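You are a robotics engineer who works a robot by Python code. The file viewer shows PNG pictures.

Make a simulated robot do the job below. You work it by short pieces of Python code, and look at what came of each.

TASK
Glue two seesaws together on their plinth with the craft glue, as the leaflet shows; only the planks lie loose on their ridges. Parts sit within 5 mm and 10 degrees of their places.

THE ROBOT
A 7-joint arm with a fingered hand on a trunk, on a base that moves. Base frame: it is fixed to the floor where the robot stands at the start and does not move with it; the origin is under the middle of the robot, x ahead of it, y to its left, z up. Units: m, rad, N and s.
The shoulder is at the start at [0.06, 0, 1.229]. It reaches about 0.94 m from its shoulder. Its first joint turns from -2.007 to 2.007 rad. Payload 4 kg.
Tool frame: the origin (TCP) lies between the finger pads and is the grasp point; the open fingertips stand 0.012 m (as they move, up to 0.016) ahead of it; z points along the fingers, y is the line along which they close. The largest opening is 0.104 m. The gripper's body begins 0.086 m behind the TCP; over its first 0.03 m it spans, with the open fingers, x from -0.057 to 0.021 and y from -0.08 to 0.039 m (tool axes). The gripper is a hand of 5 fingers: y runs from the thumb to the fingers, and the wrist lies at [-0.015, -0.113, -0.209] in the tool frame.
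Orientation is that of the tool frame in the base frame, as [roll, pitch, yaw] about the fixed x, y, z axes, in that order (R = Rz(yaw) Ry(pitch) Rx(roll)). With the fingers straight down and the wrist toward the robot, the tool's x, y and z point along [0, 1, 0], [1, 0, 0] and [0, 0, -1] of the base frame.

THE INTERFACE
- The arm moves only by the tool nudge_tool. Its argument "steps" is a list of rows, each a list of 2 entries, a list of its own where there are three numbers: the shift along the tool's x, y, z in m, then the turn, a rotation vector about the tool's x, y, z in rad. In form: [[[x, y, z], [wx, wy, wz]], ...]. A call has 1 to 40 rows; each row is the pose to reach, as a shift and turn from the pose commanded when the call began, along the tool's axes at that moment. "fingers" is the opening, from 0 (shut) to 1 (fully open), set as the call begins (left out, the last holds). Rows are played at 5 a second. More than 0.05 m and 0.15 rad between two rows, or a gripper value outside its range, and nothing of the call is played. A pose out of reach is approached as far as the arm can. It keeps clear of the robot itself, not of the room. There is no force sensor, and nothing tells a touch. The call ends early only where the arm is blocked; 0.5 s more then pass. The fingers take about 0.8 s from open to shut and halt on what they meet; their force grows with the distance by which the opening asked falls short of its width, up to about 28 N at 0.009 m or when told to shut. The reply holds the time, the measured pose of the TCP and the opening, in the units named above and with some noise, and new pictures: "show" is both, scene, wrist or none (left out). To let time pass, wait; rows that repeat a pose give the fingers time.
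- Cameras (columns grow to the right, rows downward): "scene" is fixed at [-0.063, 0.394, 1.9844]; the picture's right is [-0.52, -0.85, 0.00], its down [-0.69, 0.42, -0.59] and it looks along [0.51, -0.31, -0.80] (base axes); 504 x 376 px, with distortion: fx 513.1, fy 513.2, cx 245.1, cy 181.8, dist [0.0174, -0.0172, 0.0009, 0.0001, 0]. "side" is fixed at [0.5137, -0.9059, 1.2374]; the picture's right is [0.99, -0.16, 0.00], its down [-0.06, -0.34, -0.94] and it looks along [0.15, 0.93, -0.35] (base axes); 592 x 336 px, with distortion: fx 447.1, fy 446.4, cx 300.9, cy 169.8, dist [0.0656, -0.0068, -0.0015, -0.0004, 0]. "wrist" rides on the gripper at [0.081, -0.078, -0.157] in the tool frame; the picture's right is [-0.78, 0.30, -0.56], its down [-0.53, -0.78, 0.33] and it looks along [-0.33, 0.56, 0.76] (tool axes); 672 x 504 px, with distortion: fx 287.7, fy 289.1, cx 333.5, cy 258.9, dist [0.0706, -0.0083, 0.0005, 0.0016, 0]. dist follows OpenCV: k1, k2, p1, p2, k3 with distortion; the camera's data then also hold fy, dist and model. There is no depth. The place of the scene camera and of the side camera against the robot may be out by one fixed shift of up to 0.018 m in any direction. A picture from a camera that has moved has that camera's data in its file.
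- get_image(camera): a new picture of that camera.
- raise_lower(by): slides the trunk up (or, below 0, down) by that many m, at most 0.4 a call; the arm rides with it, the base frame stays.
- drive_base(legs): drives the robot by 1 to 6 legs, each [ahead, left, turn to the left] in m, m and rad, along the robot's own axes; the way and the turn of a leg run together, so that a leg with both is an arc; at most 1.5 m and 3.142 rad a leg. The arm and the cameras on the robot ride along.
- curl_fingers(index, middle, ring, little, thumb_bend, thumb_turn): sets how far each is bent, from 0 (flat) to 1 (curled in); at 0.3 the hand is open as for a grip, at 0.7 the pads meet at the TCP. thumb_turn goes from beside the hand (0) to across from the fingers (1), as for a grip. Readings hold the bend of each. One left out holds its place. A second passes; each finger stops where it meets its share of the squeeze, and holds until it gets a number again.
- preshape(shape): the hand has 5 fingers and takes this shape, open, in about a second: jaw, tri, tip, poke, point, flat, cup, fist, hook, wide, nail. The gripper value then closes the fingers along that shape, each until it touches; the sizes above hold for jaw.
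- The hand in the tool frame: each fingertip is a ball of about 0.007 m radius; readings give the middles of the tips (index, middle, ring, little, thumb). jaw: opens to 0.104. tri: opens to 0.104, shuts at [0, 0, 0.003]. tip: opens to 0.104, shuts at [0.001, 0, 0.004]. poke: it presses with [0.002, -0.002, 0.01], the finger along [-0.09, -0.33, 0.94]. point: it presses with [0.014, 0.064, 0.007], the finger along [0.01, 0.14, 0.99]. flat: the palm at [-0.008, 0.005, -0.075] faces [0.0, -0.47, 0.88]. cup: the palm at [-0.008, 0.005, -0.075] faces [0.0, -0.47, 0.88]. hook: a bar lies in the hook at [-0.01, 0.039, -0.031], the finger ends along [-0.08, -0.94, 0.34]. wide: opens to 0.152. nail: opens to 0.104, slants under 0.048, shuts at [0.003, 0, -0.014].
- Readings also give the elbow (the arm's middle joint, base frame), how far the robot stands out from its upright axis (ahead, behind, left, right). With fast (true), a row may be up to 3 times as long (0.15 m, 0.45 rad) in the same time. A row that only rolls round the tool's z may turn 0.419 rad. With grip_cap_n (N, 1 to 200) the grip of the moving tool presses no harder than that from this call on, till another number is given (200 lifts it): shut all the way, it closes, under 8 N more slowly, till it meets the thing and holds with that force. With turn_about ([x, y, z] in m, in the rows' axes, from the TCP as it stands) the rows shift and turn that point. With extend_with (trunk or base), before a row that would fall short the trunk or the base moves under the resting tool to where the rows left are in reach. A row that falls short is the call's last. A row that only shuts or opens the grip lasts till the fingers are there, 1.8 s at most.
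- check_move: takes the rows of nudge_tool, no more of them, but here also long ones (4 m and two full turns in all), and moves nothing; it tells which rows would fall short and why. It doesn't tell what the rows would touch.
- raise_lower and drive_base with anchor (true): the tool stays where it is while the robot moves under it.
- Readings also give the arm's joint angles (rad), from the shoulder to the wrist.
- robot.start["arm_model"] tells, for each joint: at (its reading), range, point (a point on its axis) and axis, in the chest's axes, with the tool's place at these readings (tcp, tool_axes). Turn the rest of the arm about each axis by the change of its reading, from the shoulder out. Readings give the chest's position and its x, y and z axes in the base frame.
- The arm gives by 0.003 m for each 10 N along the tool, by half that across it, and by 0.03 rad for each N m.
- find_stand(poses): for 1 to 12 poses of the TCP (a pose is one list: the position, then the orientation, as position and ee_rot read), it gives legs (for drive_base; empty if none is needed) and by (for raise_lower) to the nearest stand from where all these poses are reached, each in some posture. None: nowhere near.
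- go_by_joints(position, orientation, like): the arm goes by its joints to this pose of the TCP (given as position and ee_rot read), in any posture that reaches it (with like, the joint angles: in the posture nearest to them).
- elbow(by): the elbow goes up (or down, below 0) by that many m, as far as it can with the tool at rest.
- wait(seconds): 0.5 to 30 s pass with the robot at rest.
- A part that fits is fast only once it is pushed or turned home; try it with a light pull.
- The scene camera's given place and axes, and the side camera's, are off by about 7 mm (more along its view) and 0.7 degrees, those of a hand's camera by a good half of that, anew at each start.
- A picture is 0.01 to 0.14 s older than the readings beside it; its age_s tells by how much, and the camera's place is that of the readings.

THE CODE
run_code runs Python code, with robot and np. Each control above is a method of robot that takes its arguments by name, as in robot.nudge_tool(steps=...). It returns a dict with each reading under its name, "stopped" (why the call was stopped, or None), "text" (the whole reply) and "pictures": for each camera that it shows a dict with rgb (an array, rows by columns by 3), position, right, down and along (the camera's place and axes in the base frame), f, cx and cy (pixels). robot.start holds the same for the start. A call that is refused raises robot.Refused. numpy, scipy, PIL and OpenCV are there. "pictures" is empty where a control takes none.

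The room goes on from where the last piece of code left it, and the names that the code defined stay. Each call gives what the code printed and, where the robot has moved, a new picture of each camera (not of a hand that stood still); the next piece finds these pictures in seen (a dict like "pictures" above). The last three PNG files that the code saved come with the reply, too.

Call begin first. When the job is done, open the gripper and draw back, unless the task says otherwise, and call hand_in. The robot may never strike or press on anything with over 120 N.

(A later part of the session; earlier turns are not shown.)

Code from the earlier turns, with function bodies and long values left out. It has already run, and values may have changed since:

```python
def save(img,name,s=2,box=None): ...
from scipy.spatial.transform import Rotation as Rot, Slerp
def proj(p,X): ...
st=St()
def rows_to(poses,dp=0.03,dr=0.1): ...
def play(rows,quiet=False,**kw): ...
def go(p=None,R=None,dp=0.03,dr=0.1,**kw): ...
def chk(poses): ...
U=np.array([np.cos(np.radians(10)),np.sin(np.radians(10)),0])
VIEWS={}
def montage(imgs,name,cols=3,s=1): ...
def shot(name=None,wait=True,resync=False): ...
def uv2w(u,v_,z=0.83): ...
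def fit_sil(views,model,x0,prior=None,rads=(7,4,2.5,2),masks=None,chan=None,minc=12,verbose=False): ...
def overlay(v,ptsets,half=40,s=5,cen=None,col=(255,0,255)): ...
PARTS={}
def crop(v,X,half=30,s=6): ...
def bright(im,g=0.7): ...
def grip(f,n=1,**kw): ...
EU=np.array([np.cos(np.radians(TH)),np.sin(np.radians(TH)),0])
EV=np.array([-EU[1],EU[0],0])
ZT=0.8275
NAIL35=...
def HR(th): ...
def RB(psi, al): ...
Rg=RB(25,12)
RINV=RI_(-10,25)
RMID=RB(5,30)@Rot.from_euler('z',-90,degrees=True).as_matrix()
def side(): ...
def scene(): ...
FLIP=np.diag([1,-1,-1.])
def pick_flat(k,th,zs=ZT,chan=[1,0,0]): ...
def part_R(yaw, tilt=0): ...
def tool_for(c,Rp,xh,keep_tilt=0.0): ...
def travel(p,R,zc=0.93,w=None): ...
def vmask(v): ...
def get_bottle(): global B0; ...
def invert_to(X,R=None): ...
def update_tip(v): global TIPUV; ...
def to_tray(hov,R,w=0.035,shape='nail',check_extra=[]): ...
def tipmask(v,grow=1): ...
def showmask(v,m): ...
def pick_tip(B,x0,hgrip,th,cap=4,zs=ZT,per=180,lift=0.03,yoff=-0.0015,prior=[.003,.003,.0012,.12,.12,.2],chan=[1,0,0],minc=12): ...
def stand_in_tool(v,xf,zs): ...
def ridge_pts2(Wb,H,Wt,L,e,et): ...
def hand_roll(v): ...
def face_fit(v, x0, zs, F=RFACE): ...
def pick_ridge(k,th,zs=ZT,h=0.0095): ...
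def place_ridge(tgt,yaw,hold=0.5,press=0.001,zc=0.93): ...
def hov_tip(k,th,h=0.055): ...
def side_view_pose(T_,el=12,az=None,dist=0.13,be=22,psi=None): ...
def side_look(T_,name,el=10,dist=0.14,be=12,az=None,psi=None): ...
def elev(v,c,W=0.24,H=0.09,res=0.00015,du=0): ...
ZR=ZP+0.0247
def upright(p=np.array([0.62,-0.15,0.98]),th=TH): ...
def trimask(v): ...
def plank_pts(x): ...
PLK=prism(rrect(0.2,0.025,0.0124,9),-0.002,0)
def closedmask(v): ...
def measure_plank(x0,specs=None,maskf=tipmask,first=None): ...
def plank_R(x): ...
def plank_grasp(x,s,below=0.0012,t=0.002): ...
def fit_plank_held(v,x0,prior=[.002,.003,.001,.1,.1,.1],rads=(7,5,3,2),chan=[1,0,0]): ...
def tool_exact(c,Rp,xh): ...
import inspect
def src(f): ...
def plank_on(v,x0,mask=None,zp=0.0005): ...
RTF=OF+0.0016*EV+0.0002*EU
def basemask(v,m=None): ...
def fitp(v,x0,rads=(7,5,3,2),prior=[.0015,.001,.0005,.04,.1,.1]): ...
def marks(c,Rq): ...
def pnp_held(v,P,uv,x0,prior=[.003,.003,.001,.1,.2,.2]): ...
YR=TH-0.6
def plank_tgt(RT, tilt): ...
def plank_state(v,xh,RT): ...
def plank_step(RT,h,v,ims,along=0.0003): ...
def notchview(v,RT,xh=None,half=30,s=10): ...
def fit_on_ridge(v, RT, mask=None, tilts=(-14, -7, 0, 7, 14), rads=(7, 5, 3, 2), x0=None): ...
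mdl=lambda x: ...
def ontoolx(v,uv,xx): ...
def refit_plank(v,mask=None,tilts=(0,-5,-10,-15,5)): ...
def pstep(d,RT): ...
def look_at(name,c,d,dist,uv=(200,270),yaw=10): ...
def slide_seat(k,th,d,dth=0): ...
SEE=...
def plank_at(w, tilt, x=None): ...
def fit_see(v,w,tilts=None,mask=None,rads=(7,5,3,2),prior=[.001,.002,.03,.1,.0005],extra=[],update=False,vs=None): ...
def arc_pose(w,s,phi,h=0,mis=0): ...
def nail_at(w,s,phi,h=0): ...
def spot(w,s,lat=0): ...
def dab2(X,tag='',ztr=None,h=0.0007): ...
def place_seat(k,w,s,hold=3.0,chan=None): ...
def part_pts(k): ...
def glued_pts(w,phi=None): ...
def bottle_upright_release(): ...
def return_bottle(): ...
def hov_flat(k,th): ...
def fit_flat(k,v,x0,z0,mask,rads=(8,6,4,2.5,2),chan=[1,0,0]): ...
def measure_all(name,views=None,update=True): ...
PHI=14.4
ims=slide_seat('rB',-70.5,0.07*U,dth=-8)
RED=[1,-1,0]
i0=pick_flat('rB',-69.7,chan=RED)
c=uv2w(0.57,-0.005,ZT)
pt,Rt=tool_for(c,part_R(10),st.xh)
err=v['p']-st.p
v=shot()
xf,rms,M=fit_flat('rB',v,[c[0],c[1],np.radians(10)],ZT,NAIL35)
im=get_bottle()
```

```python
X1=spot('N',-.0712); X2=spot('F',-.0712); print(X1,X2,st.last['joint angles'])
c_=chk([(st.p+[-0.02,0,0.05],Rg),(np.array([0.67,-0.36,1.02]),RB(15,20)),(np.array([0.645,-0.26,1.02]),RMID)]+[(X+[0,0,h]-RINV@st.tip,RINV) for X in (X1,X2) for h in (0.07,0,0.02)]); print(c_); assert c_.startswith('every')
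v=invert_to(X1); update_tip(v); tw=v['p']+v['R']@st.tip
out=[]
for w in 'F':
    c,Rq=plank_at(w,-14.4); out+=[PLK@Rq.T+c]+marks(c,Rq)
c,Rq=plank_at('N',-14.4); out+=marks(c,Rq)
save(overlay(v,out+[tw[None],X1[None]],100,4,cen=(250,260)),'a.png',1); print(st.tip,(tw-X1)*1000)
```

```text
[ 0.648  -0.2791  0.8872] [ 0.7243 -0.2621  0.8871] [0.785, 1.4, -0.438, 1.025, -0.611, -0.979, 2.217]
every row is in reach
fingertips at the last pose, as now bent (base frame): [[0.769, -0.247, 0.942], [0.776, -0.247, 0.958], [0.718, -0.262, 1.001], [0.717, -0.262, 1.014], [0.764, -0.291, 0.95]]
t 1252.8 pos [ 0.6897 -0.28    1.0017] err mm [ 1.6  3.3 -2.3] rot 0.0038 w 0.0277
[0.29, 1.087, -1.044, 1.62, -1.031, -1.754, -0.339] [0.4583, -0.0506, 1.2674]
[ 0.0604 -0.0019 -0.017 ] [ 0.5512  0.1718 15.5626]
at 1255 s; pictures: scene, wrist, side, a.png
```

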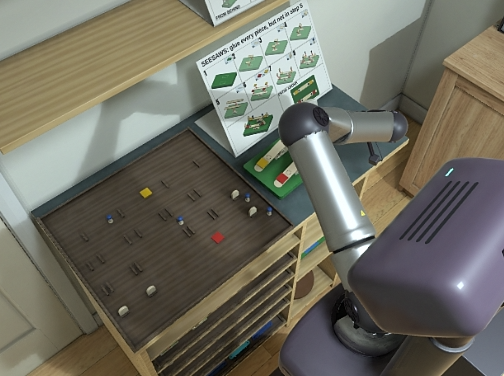

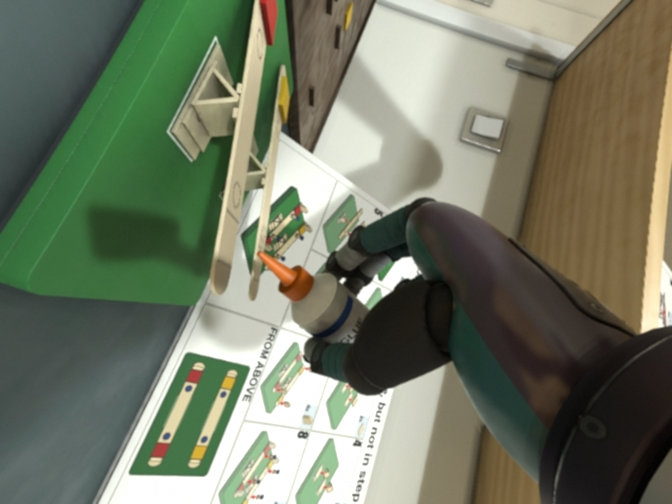

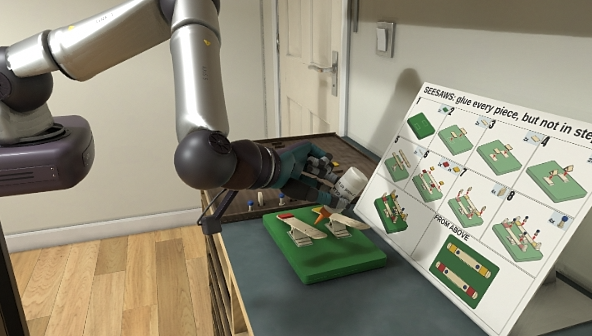

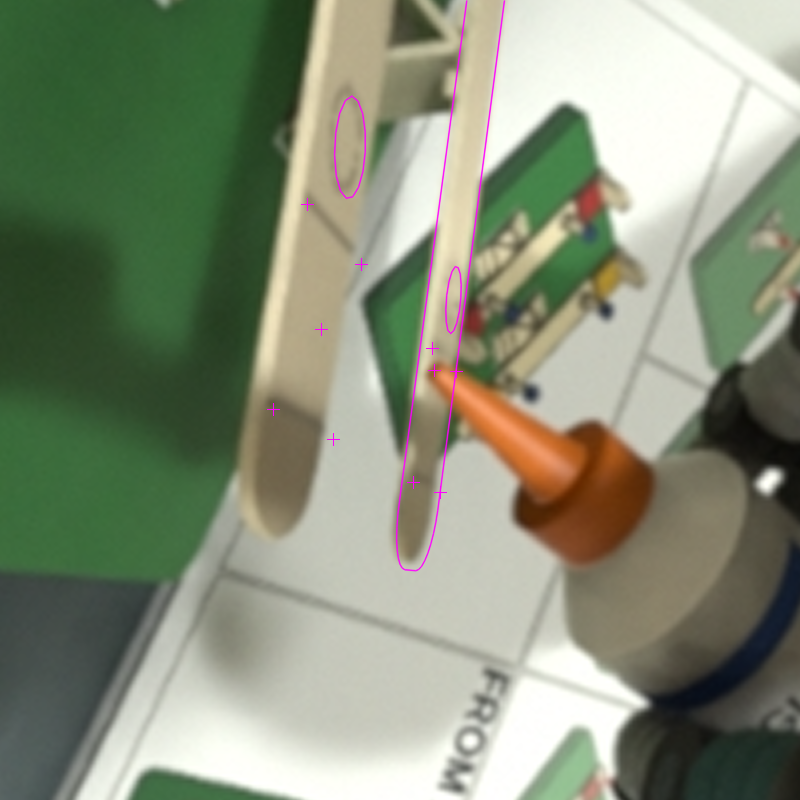

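```python
i1,va=dab2(X1+0.0007*EV,'rNR',h=0.0003); i2,vb=dab2(X2+0.0007*EV,'yFR',ztr=X2[2]+0.018,h=0.0003)
montage(i1+i2,'a.png',cols=3)
```

```text
dab rNR 1257.5 off mm [ 0.2  0.2 -1.7]
dab yFR 1261.2 off mm [-0.2 -1.   1. ]
at 1262 s; pictures: scene, wrist, side, a.png
```

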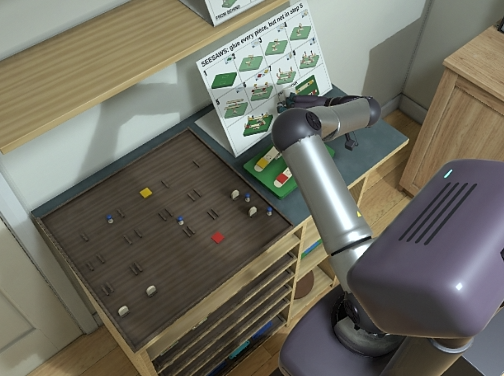

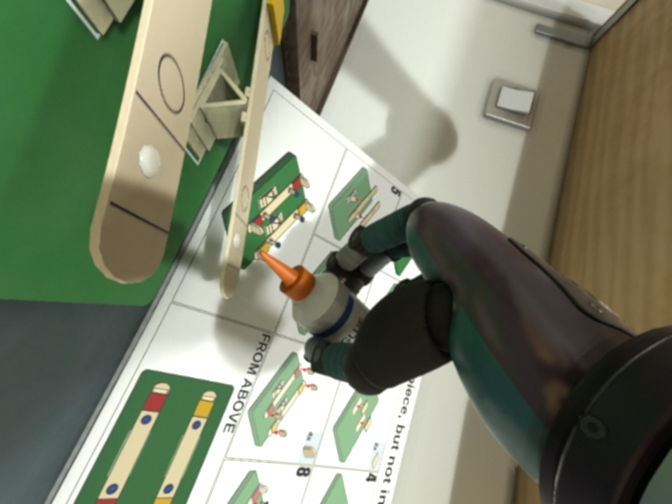

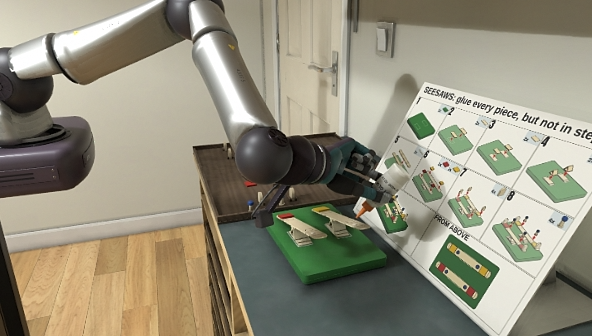

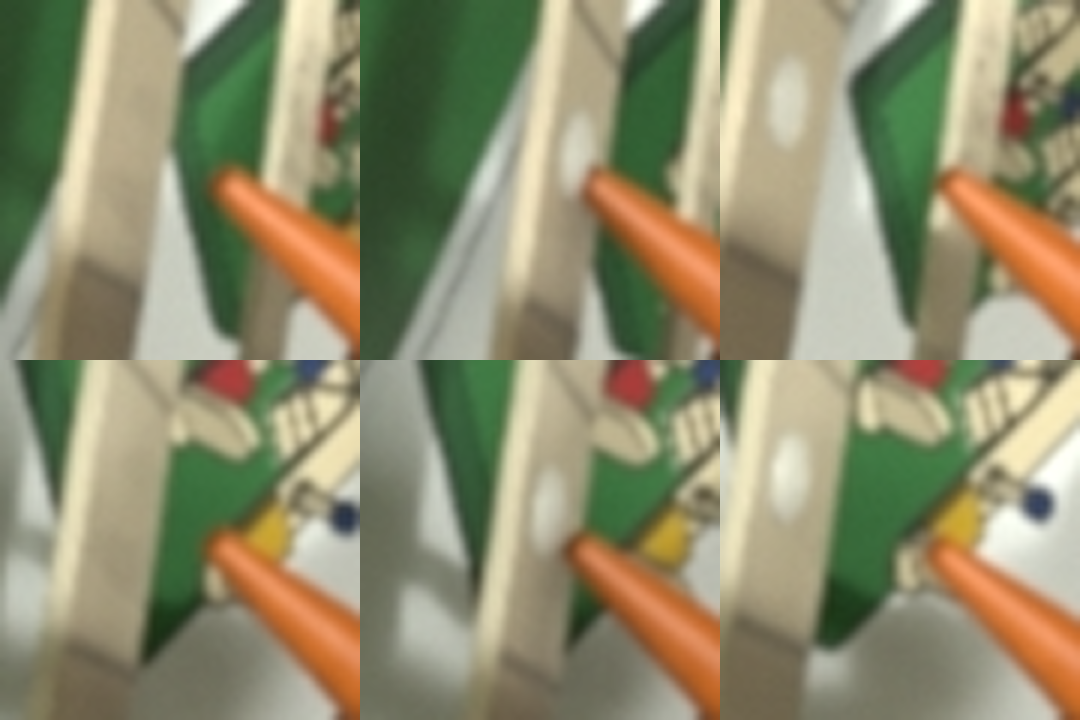

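```python
srcs=inspect.getsource(place_seat).replace("def place_seat(k,w,s,hold=3.0,chan=None)","def place_seat(k,w,s,hold=3.0,chan=None,wo=0.031)").replace("grip(0.035/0.104)","grip(wo/0.104)").replace("tp(phi1,-0.001,0)","tp(phi1,-0.0006,0)")
exec(srcs)
imb=return_bottle()
r=to_tray(hov_flat('rB',12.8),HR(12.8)); assert st.ok
i0=pick_flat('rB',12.8,chan=RED); assert 0.016<st.last['gripper_width']<0.024
ims=place_seat('rB','N',-.0712); montage(ims+[i0[1]],'a.png',cols=3); print(st.last['clock'])
```

```text
base [ 0.7849 -0.4627  0.8317] axis [-0.1194 -0.047   0.9917] e 0.17163846422434403
now [ 0.7809 -0.4652  0.8308] [-0.0166 -0.0062  0.9998]
0.008621359040880605 0.010855802878613019
bottle at [ 0.7765 -0.4636  0.8224] [-0.0015 -0.0006  1.    ] 0.2507755549721651 t 1273.9
seen [0.5633 0.0941] [-0.1  0. ] 12.6 [(78, 0.29)]
held t 1286.6 w 0.0185 [ 2.3 -3.3 -6.5] [ 1.3 -6.   0.7] [(67, 0.12)]
in hand [ 1.9 -3.8 -6.4] [ 1.2 -4.6 -1.7] [(64, 0.18)]
N along 0.3 across 0.1 yaw 1.6 tilt -14.1 up 0.1 [(214, 0.16)]
   seat on plank: along -0.3 across -0.4 up 18.7 yaw 2.3
N along 0.2 across 0.2 yaw 1.5 tilt -14.4 up -0.5 [(226, 0.16)]
   seat on plank: along -0.8 across -0.2 up 6.2 yaw 0.6
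N along 2.0 across 1.1 yaw -0.9 tilt 12.7 up -1.8 [(225, 0.1)]
   seat on plank: along -1.4 across 2.6 up 1.1 yaw 2.5
down 1296.6 press err -0.2
N along 0.5 across 0.4 yaw -0.9 tilt 13.1 up -1.5 [(211, 0.09)]
   seat on plank: along 0.6 across 2.2 up -1.3 yaw 2.5
1303.9
at 1304 s; pictures: scene, wrist, side, a.png
```

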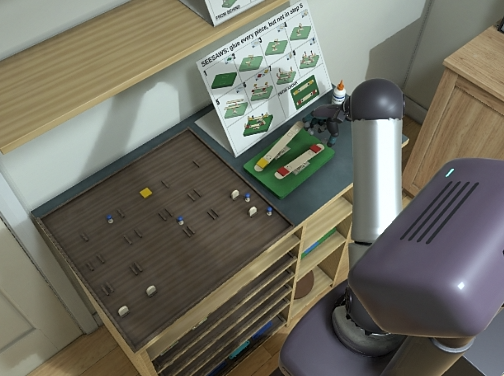

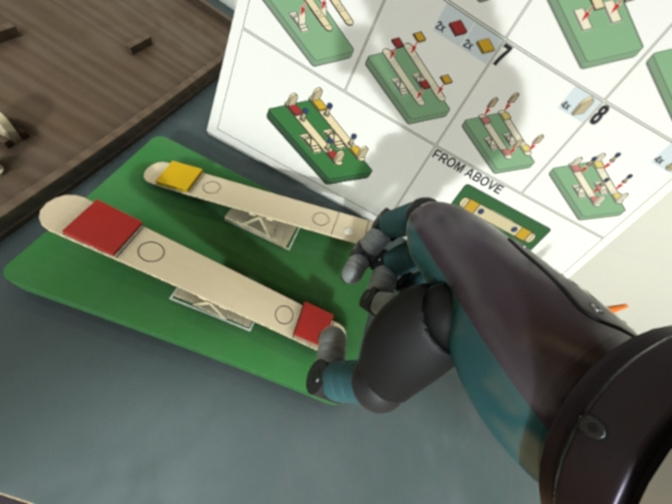

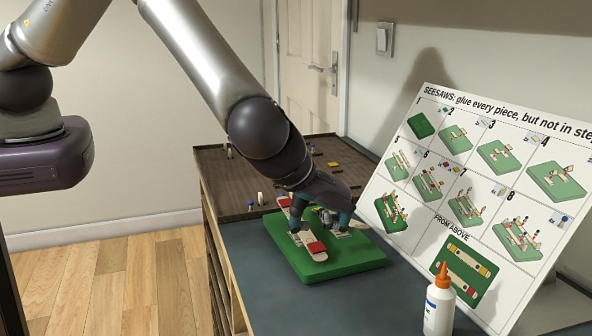

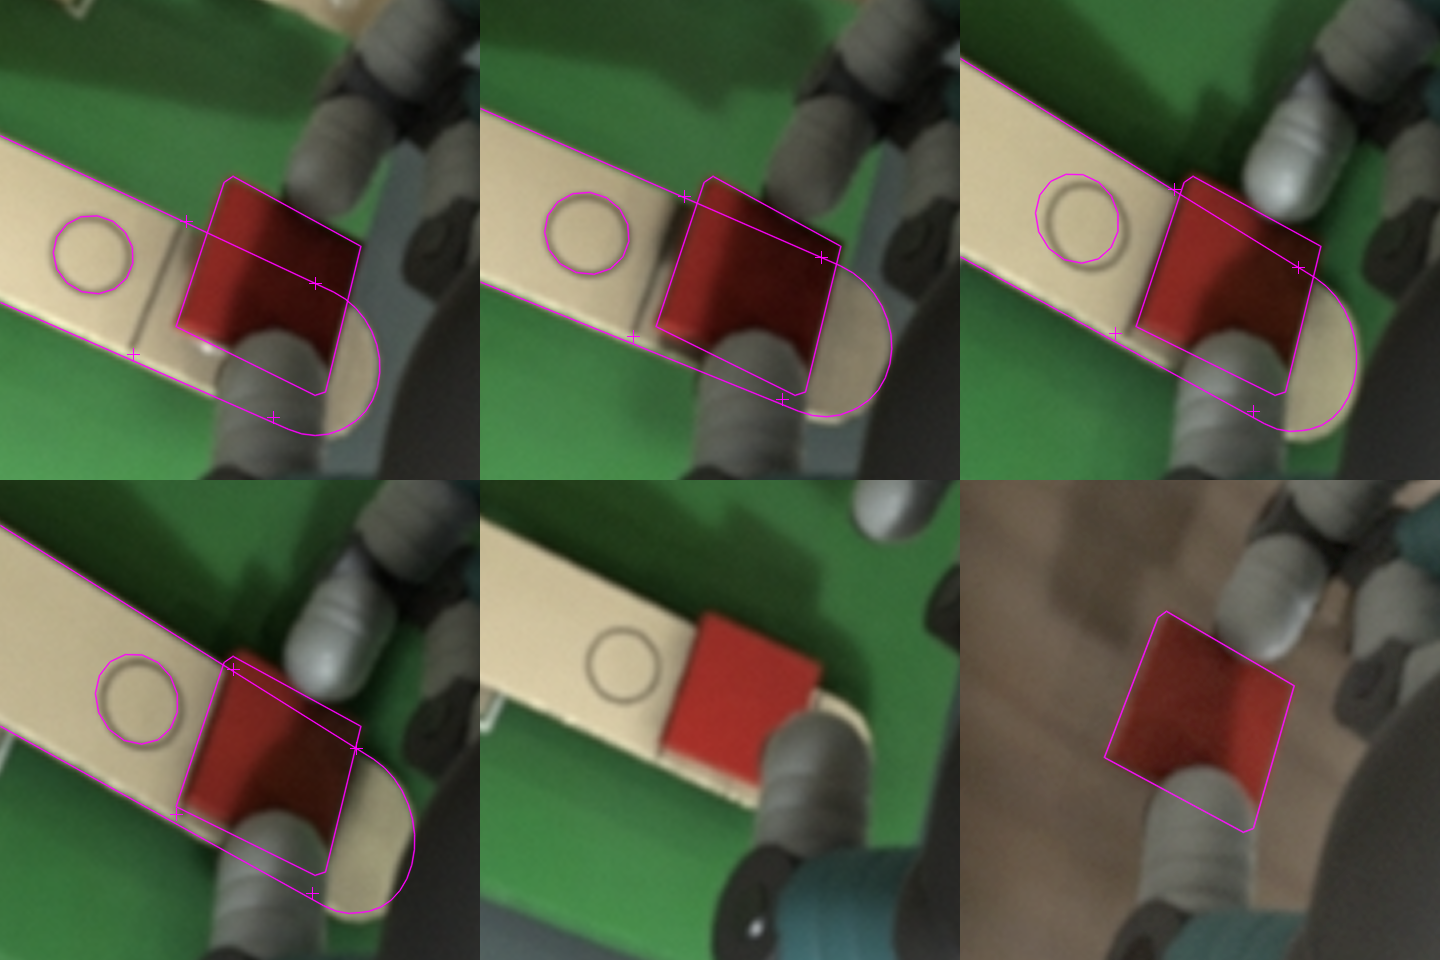

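```python
VIEWS['rNR']=shot(wait=False); SEE['N']['x'][2:4]=[np.radians(-0.9),0]
travel(hov_flat('yA',8.0),HR(8.0),zc=0.92,w=0.035); assert st.ok
i0=pick_flat('yA',8.0); assert 0.016<st.last['gripper_width']<0.024
exec(srcs.replace("tp(phi1,-0.0006,0)","tp(phi1,-0.0012,0)"))
ims=place_seat('yA','F',-.0712); montage(ims+[i0[1]],'a.png',cols=3); print(st.last['clock'])
```

```text
seen [0.7895 0.1904] [-0.8  0.5] 8.2 [(79, 0.33)]
held t 1313.5 w 0.0192 [ 3.8 -2.1 -9. ] [-0.3 -4.5  1.2] [(59, 0.12)]
in hand [ 3.5 -2.4 -9. ] [ 0.5 -0.  -1.7] [(65, 0.15)]
F along 0.3 across 0.1 yaw 2.5 tilt -14.5 up -0.8 [(217, 0.12)]
   seat on plank: along -0.5 across -0.3 up 19.5 yaw 3.1
F along 0.8 across 1.6 yaw 2.7 tilt -14.1 up 0.1 [(243, 0.12)]
   seat on plank: along -0.3 across -0.1 up 7.9 yaw 0.2
F along 1.7 across 1.8 yaw 0.3 tilt 12.9 up -0.8 [(245, 0.08)]
   seat on plank: along -0.5 across 2.2 up 2.5 yaw 2.2
down 1323.3 press err 4.6
F along -2.0 across 3.3 yaw 1.2 tilt 15.3 up -0.5 [(297, 0.31)]
   seat on plank: along 2.7 across 1.3 up 3.8 yaw 1.3
1330.7
at 1331 s; pictures: scene, wrist, side, a.png
```

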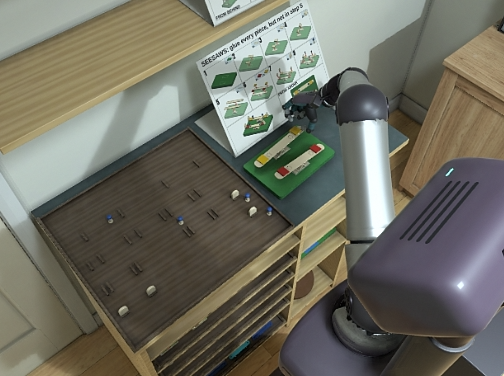

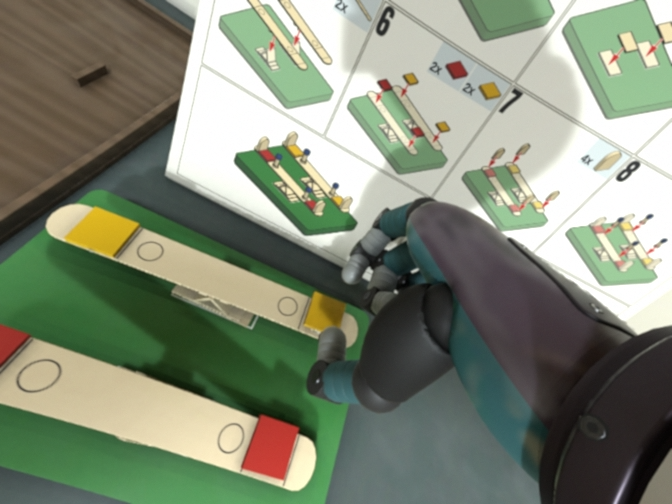

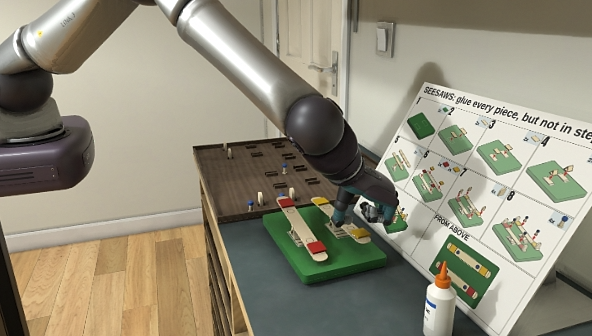

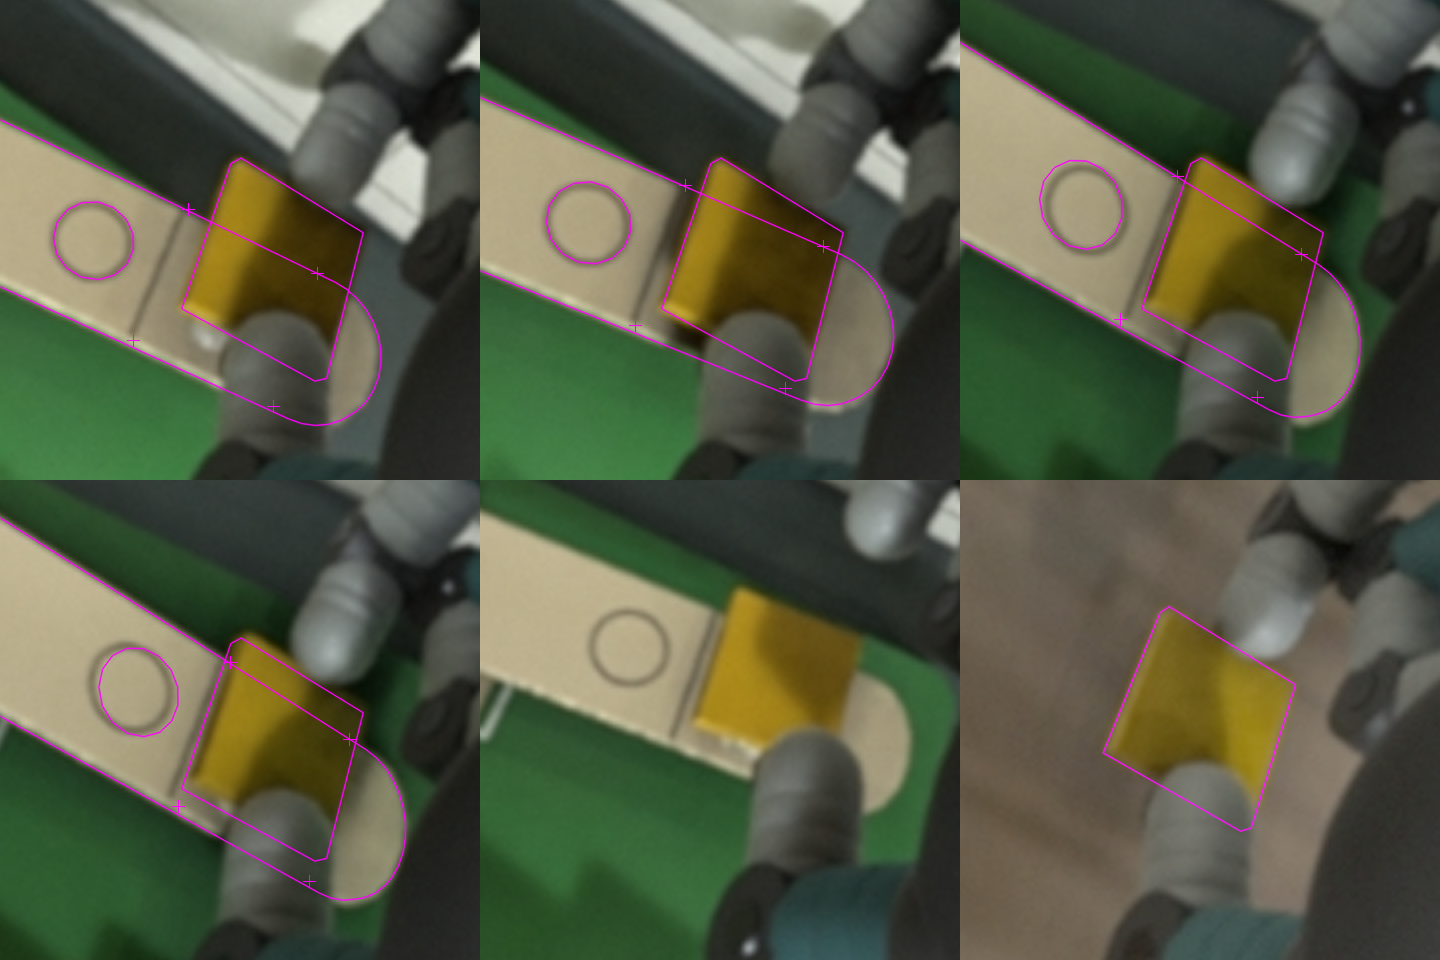

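```python
v=dict(seen['wrist']); vv=shot(wait=False); v=vv; v['mask']=NAIL35
SEE['F']['x'][1:4]=[0.0015,np.radians(0.8),0]
x,(cp,Rp)=fit_see(v,'F',tilts=(0,5,10),extra=glued_pts('F',0))
def part_on(vs,k,s,cp,Rp,chan,prior=[.004,.004,.0002,.1,.005,.005],x0=None,rads=(9,6,4,2.5,2),B=None,minc=12):
    B=part_pts(k) if B is None else B
    model=lambda y: (B@Rot.from_rotvec([y[4],y[5],y[3]]).as_matrix().T+[s+y[0],-y[1],y[2]])@Rp.T+cp
    y,rms=fit_sil(vs,model,np.zeros(6) if x0 is None else x0,prior=prior,masks=[vmask(a) for a in vs],chan=chan,rads=rads,minc=minc)
    print(k,'along %.1f across %.1f up %.1f yaw %.1f roll %.1f pitch %.1f'%(y[0]*1e3,y[1]*1e3,y[2]*1e3,*np.degrees(y[3:])),rms); return y,model(y)
YEL=[0.5,0.5,-1]
y,M=part_on([v],'yA',-.0712,cp,Rp,YEL); y2,M2=part_on([v],'yA',-.0712,cp,Rp,YEL,prior=[.004,.004,.003,.1,.1,.1])
cen=proj(v,M).mean(0)
save(np.hstack([overlay(v,[],35,9,cen=cen) if False else crop(v,M.mean(0),35,9),overlay(v,[M,PLK@Rp.T+cp]+marks(cp,Rp),35,9,cen=cen)]),'a.png',1)
s_=side(); save(crop(s_,M.mean(0),25,20),'b.png',1)
```

```text
F along -0.8 across -0.1 yaw 3.3 tilt 0.4 up 0.3 [(280, 0.15)]
yA along -1.6 across 4.4 up -0.0 yaw 2.0 roll -0.0 pitch -0.0 [(67, 0.2)]
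yA along -1.9 across 5.3 up -2.1 yaw 2.9 roll -4.7 pitch -4.1 [(65, 0.11)]
at 1331 s; pictures: a.png, b.png
```

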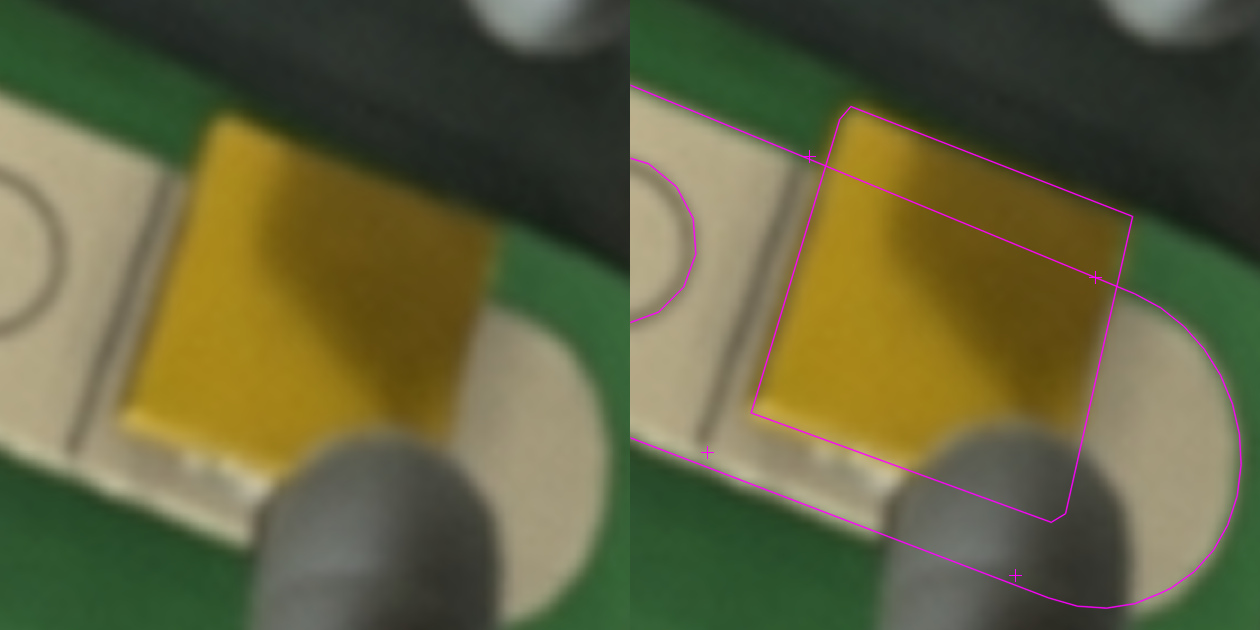

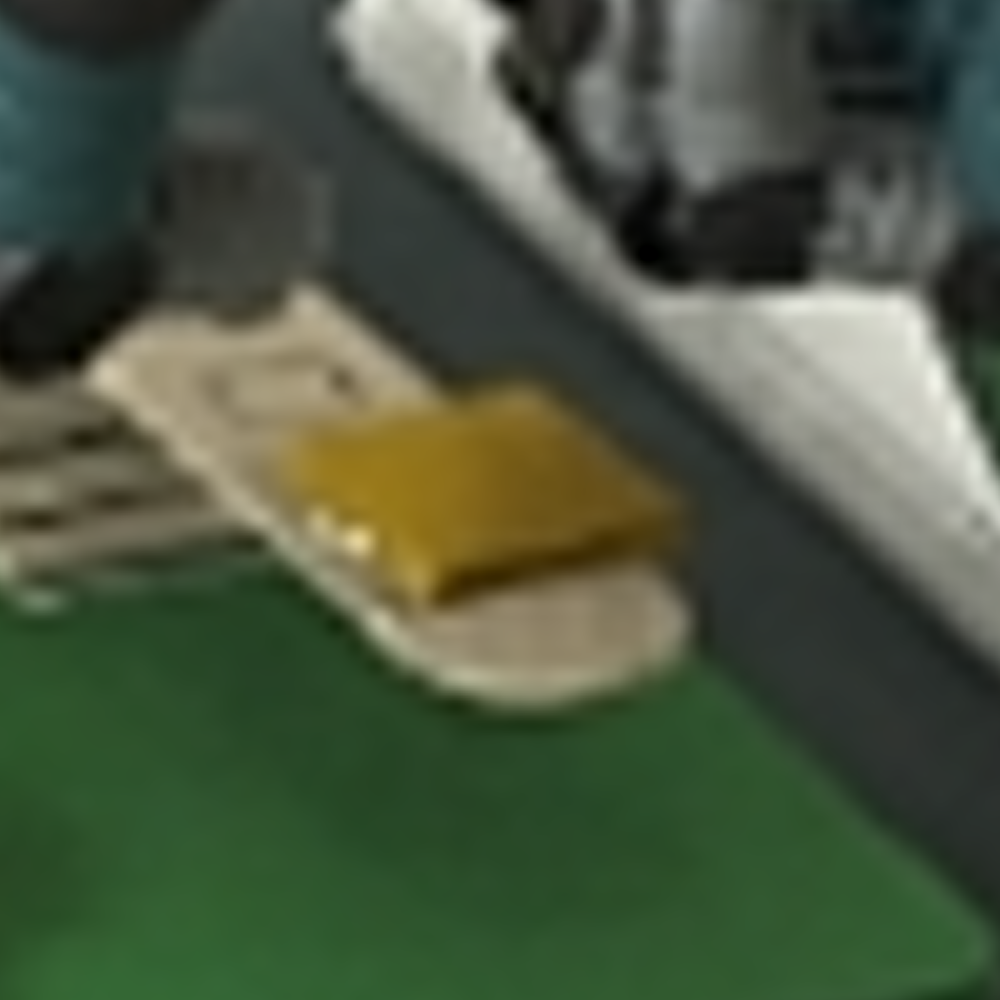

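```python
SEE['F']['x']=x.copy(); SEE['F']['x'][4]=0
X=cp+Rp@np.array([-.0712+y[0],-0.0022,0.0003]); R=part_R(YR+np.degrees(x[2]),0)@FLIP
pg=X-R@np.array([0,-0.001,0.0035])
go(pg+[0,0,0.04],R,dp=0.03,dr=0.13,quiet=True); st.last=robot.preshape(shape='tip')
go(pg+[0,0,0.03],R,fingers=0.042/0.104,quiet=True); grip(0.042/0.104)
go(pg+[0,0,0.012],R,dp=0.012,quiet=True); v=shot(wait=False); err=v['p']-st.p; print(err*1000,v['tips'][[0,4]].ravel())
go(pg-0.7*err,R,dp=0.006,quiet=True); v=shot(wait=False); print(R.T@(v['p']-pg)*1000)
ims=[crop(v,X,45,5)]
r=grip(0.015/0.104,grip_cap_n=4); print(r['gripper_width'],r['clock']); v=shot(); print(st.last['gripper_width']); ims.append(crop(v,X,45,5))
montage(ims,'a.png',cols=2)
```

```text
[ 0.6692 -0.0989  0.5721] [ 0.0002  0.0283  0.0041  0.0004 -0.0292  0.0028]
[-0.4005  0.0883 -0.6626]
0.0173 1337.9
0.0174
at 1338 s; pictures: scene, wrist, side, a.png
```

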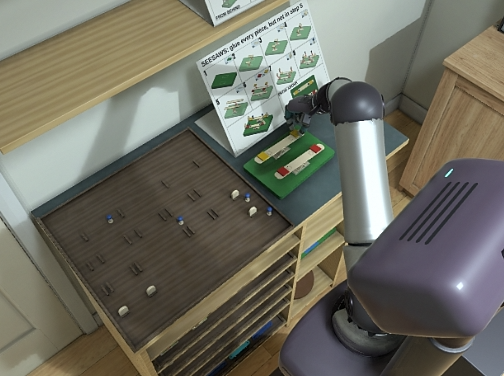

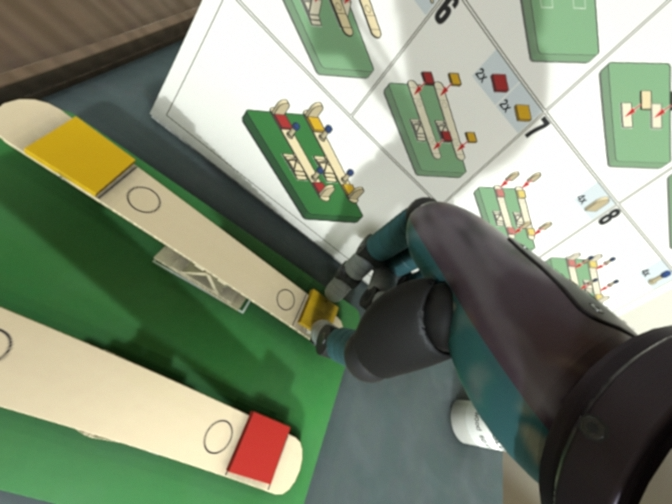

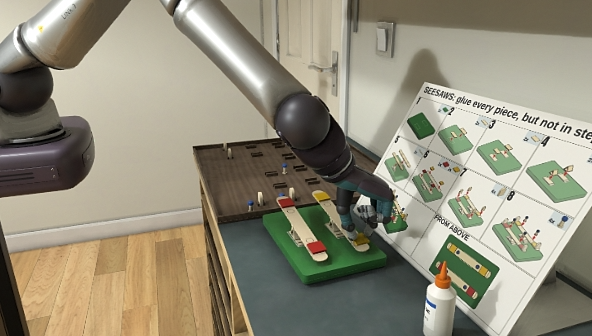

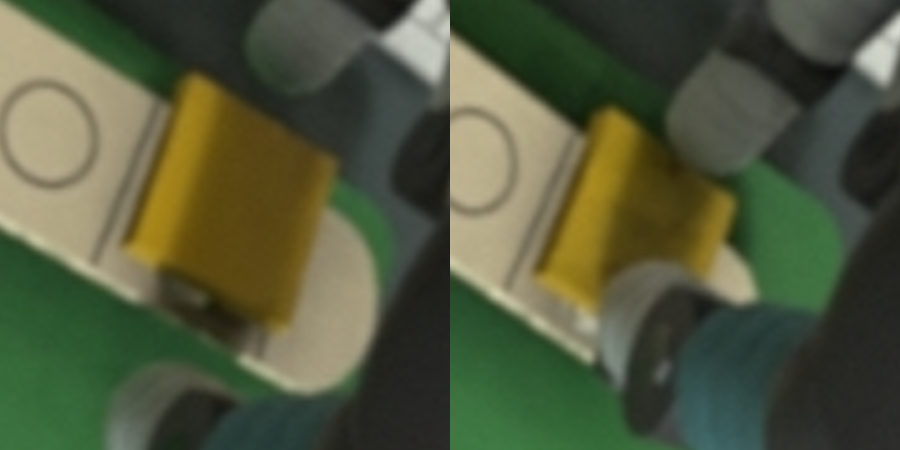

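```python
def sq_pose(phi,h,lat=0.0022):
    X,Rq=arc_pose('F',-.0712+y[0],phi,h); R=Rq@FLIP; return X+lat*EU-R@np.array([0,-0.001,0.0035]),R
poses=[sq_pose(4,0.005),sq_pose(8,0.005),sq_pose(12,0.005),sq_pose(PHI,0.0045)]
play(rows_to(poses,0.008,0.08),fingers=0.026/0.104,quiet=True); v=shot(wait=False); err=v['p']-st.p; print(st.R.T@err*1000,st.last['gripper_width'])
ims=[crop(v,v['p'],45,5)]
p,R=sq_pose(PHI,0.002); go(p-0.6*err,R,quiet=True); v=shot(wait=False); print(st.R.T@(v['p']-p)*1000,st.last['gripper_width']); ims.append(crop(v,v['p'],45,5))
r=grip(0.015/0.104,grip_cap_n=6); print(r['gripper_width'],r['clock']); v=shot(); print(st.last['gripper_width'],v['tips'][[0,4]].ravel()); ims.append(crop(v,v['p'],45,5))
montage(ims,'a.png',cols=3)
```

```text
[ 0.379  -0.4061 -0.6504] 0.027
[ 0.48    0.7725 -0.8912] 0.0273
0.0167 1341.6
0.015 [-0.0004  0.0135  0.0032  0.     -0.0151  0.0024]
at 1342 s; pictures: scene, wrist, side, a.png
```

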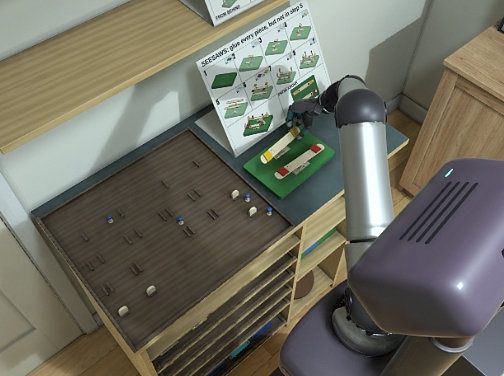

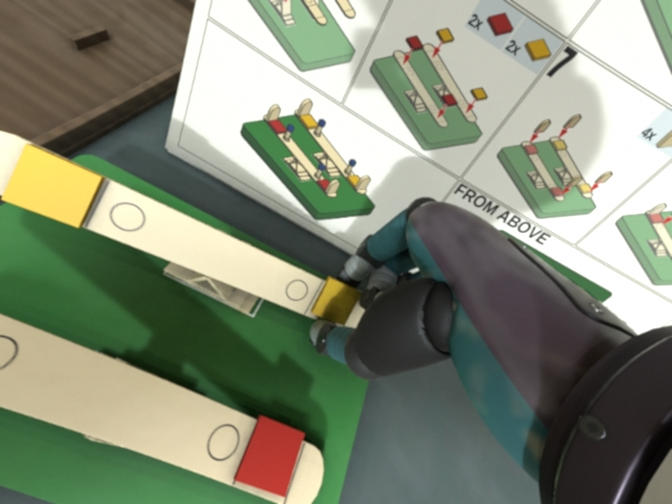

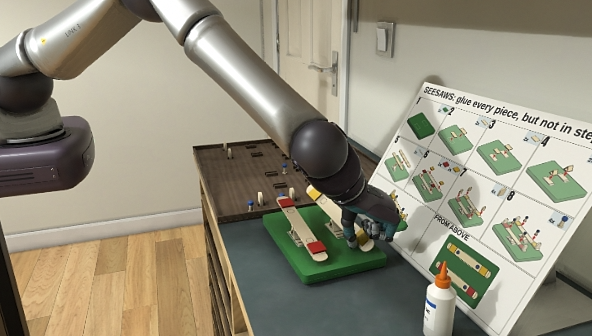

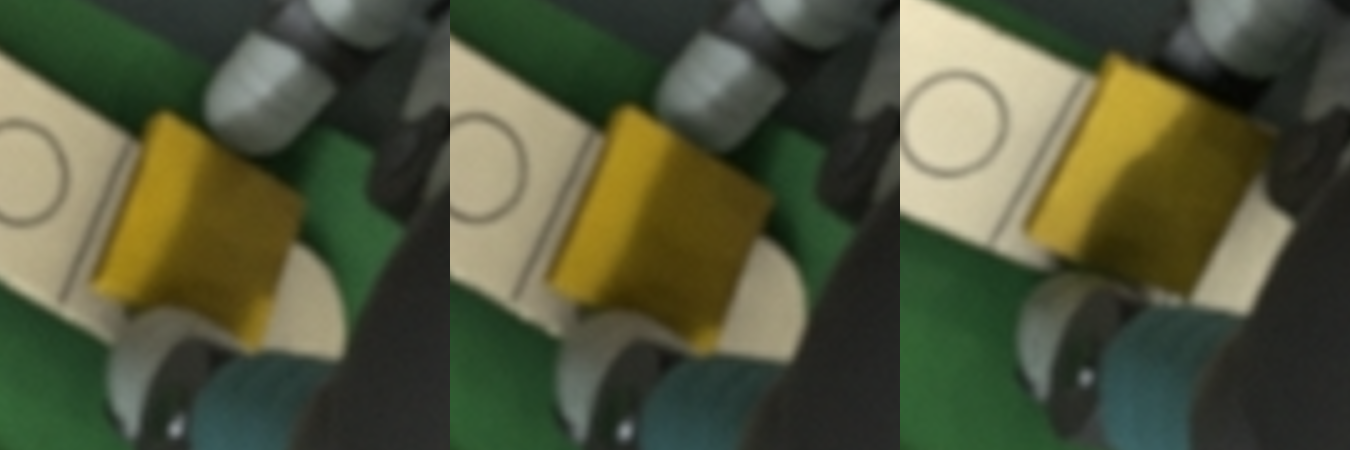

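```python
v=shot(); v['mask']=tipmask(v,0)
save(v['rgb'][120:400,0:420],'a.png',3)
s_=side(); save(crop(s_,np.r_[RTF[:2],ZR],55,9),'b.png',1)
sc=scene(); save(crop(sc,np.r_[RTF[:2],ZR],45,10),'c.png',1)
```

```text
at 1343 s; pictures: scene, wrist, side, a.png, b.png, c.png
```

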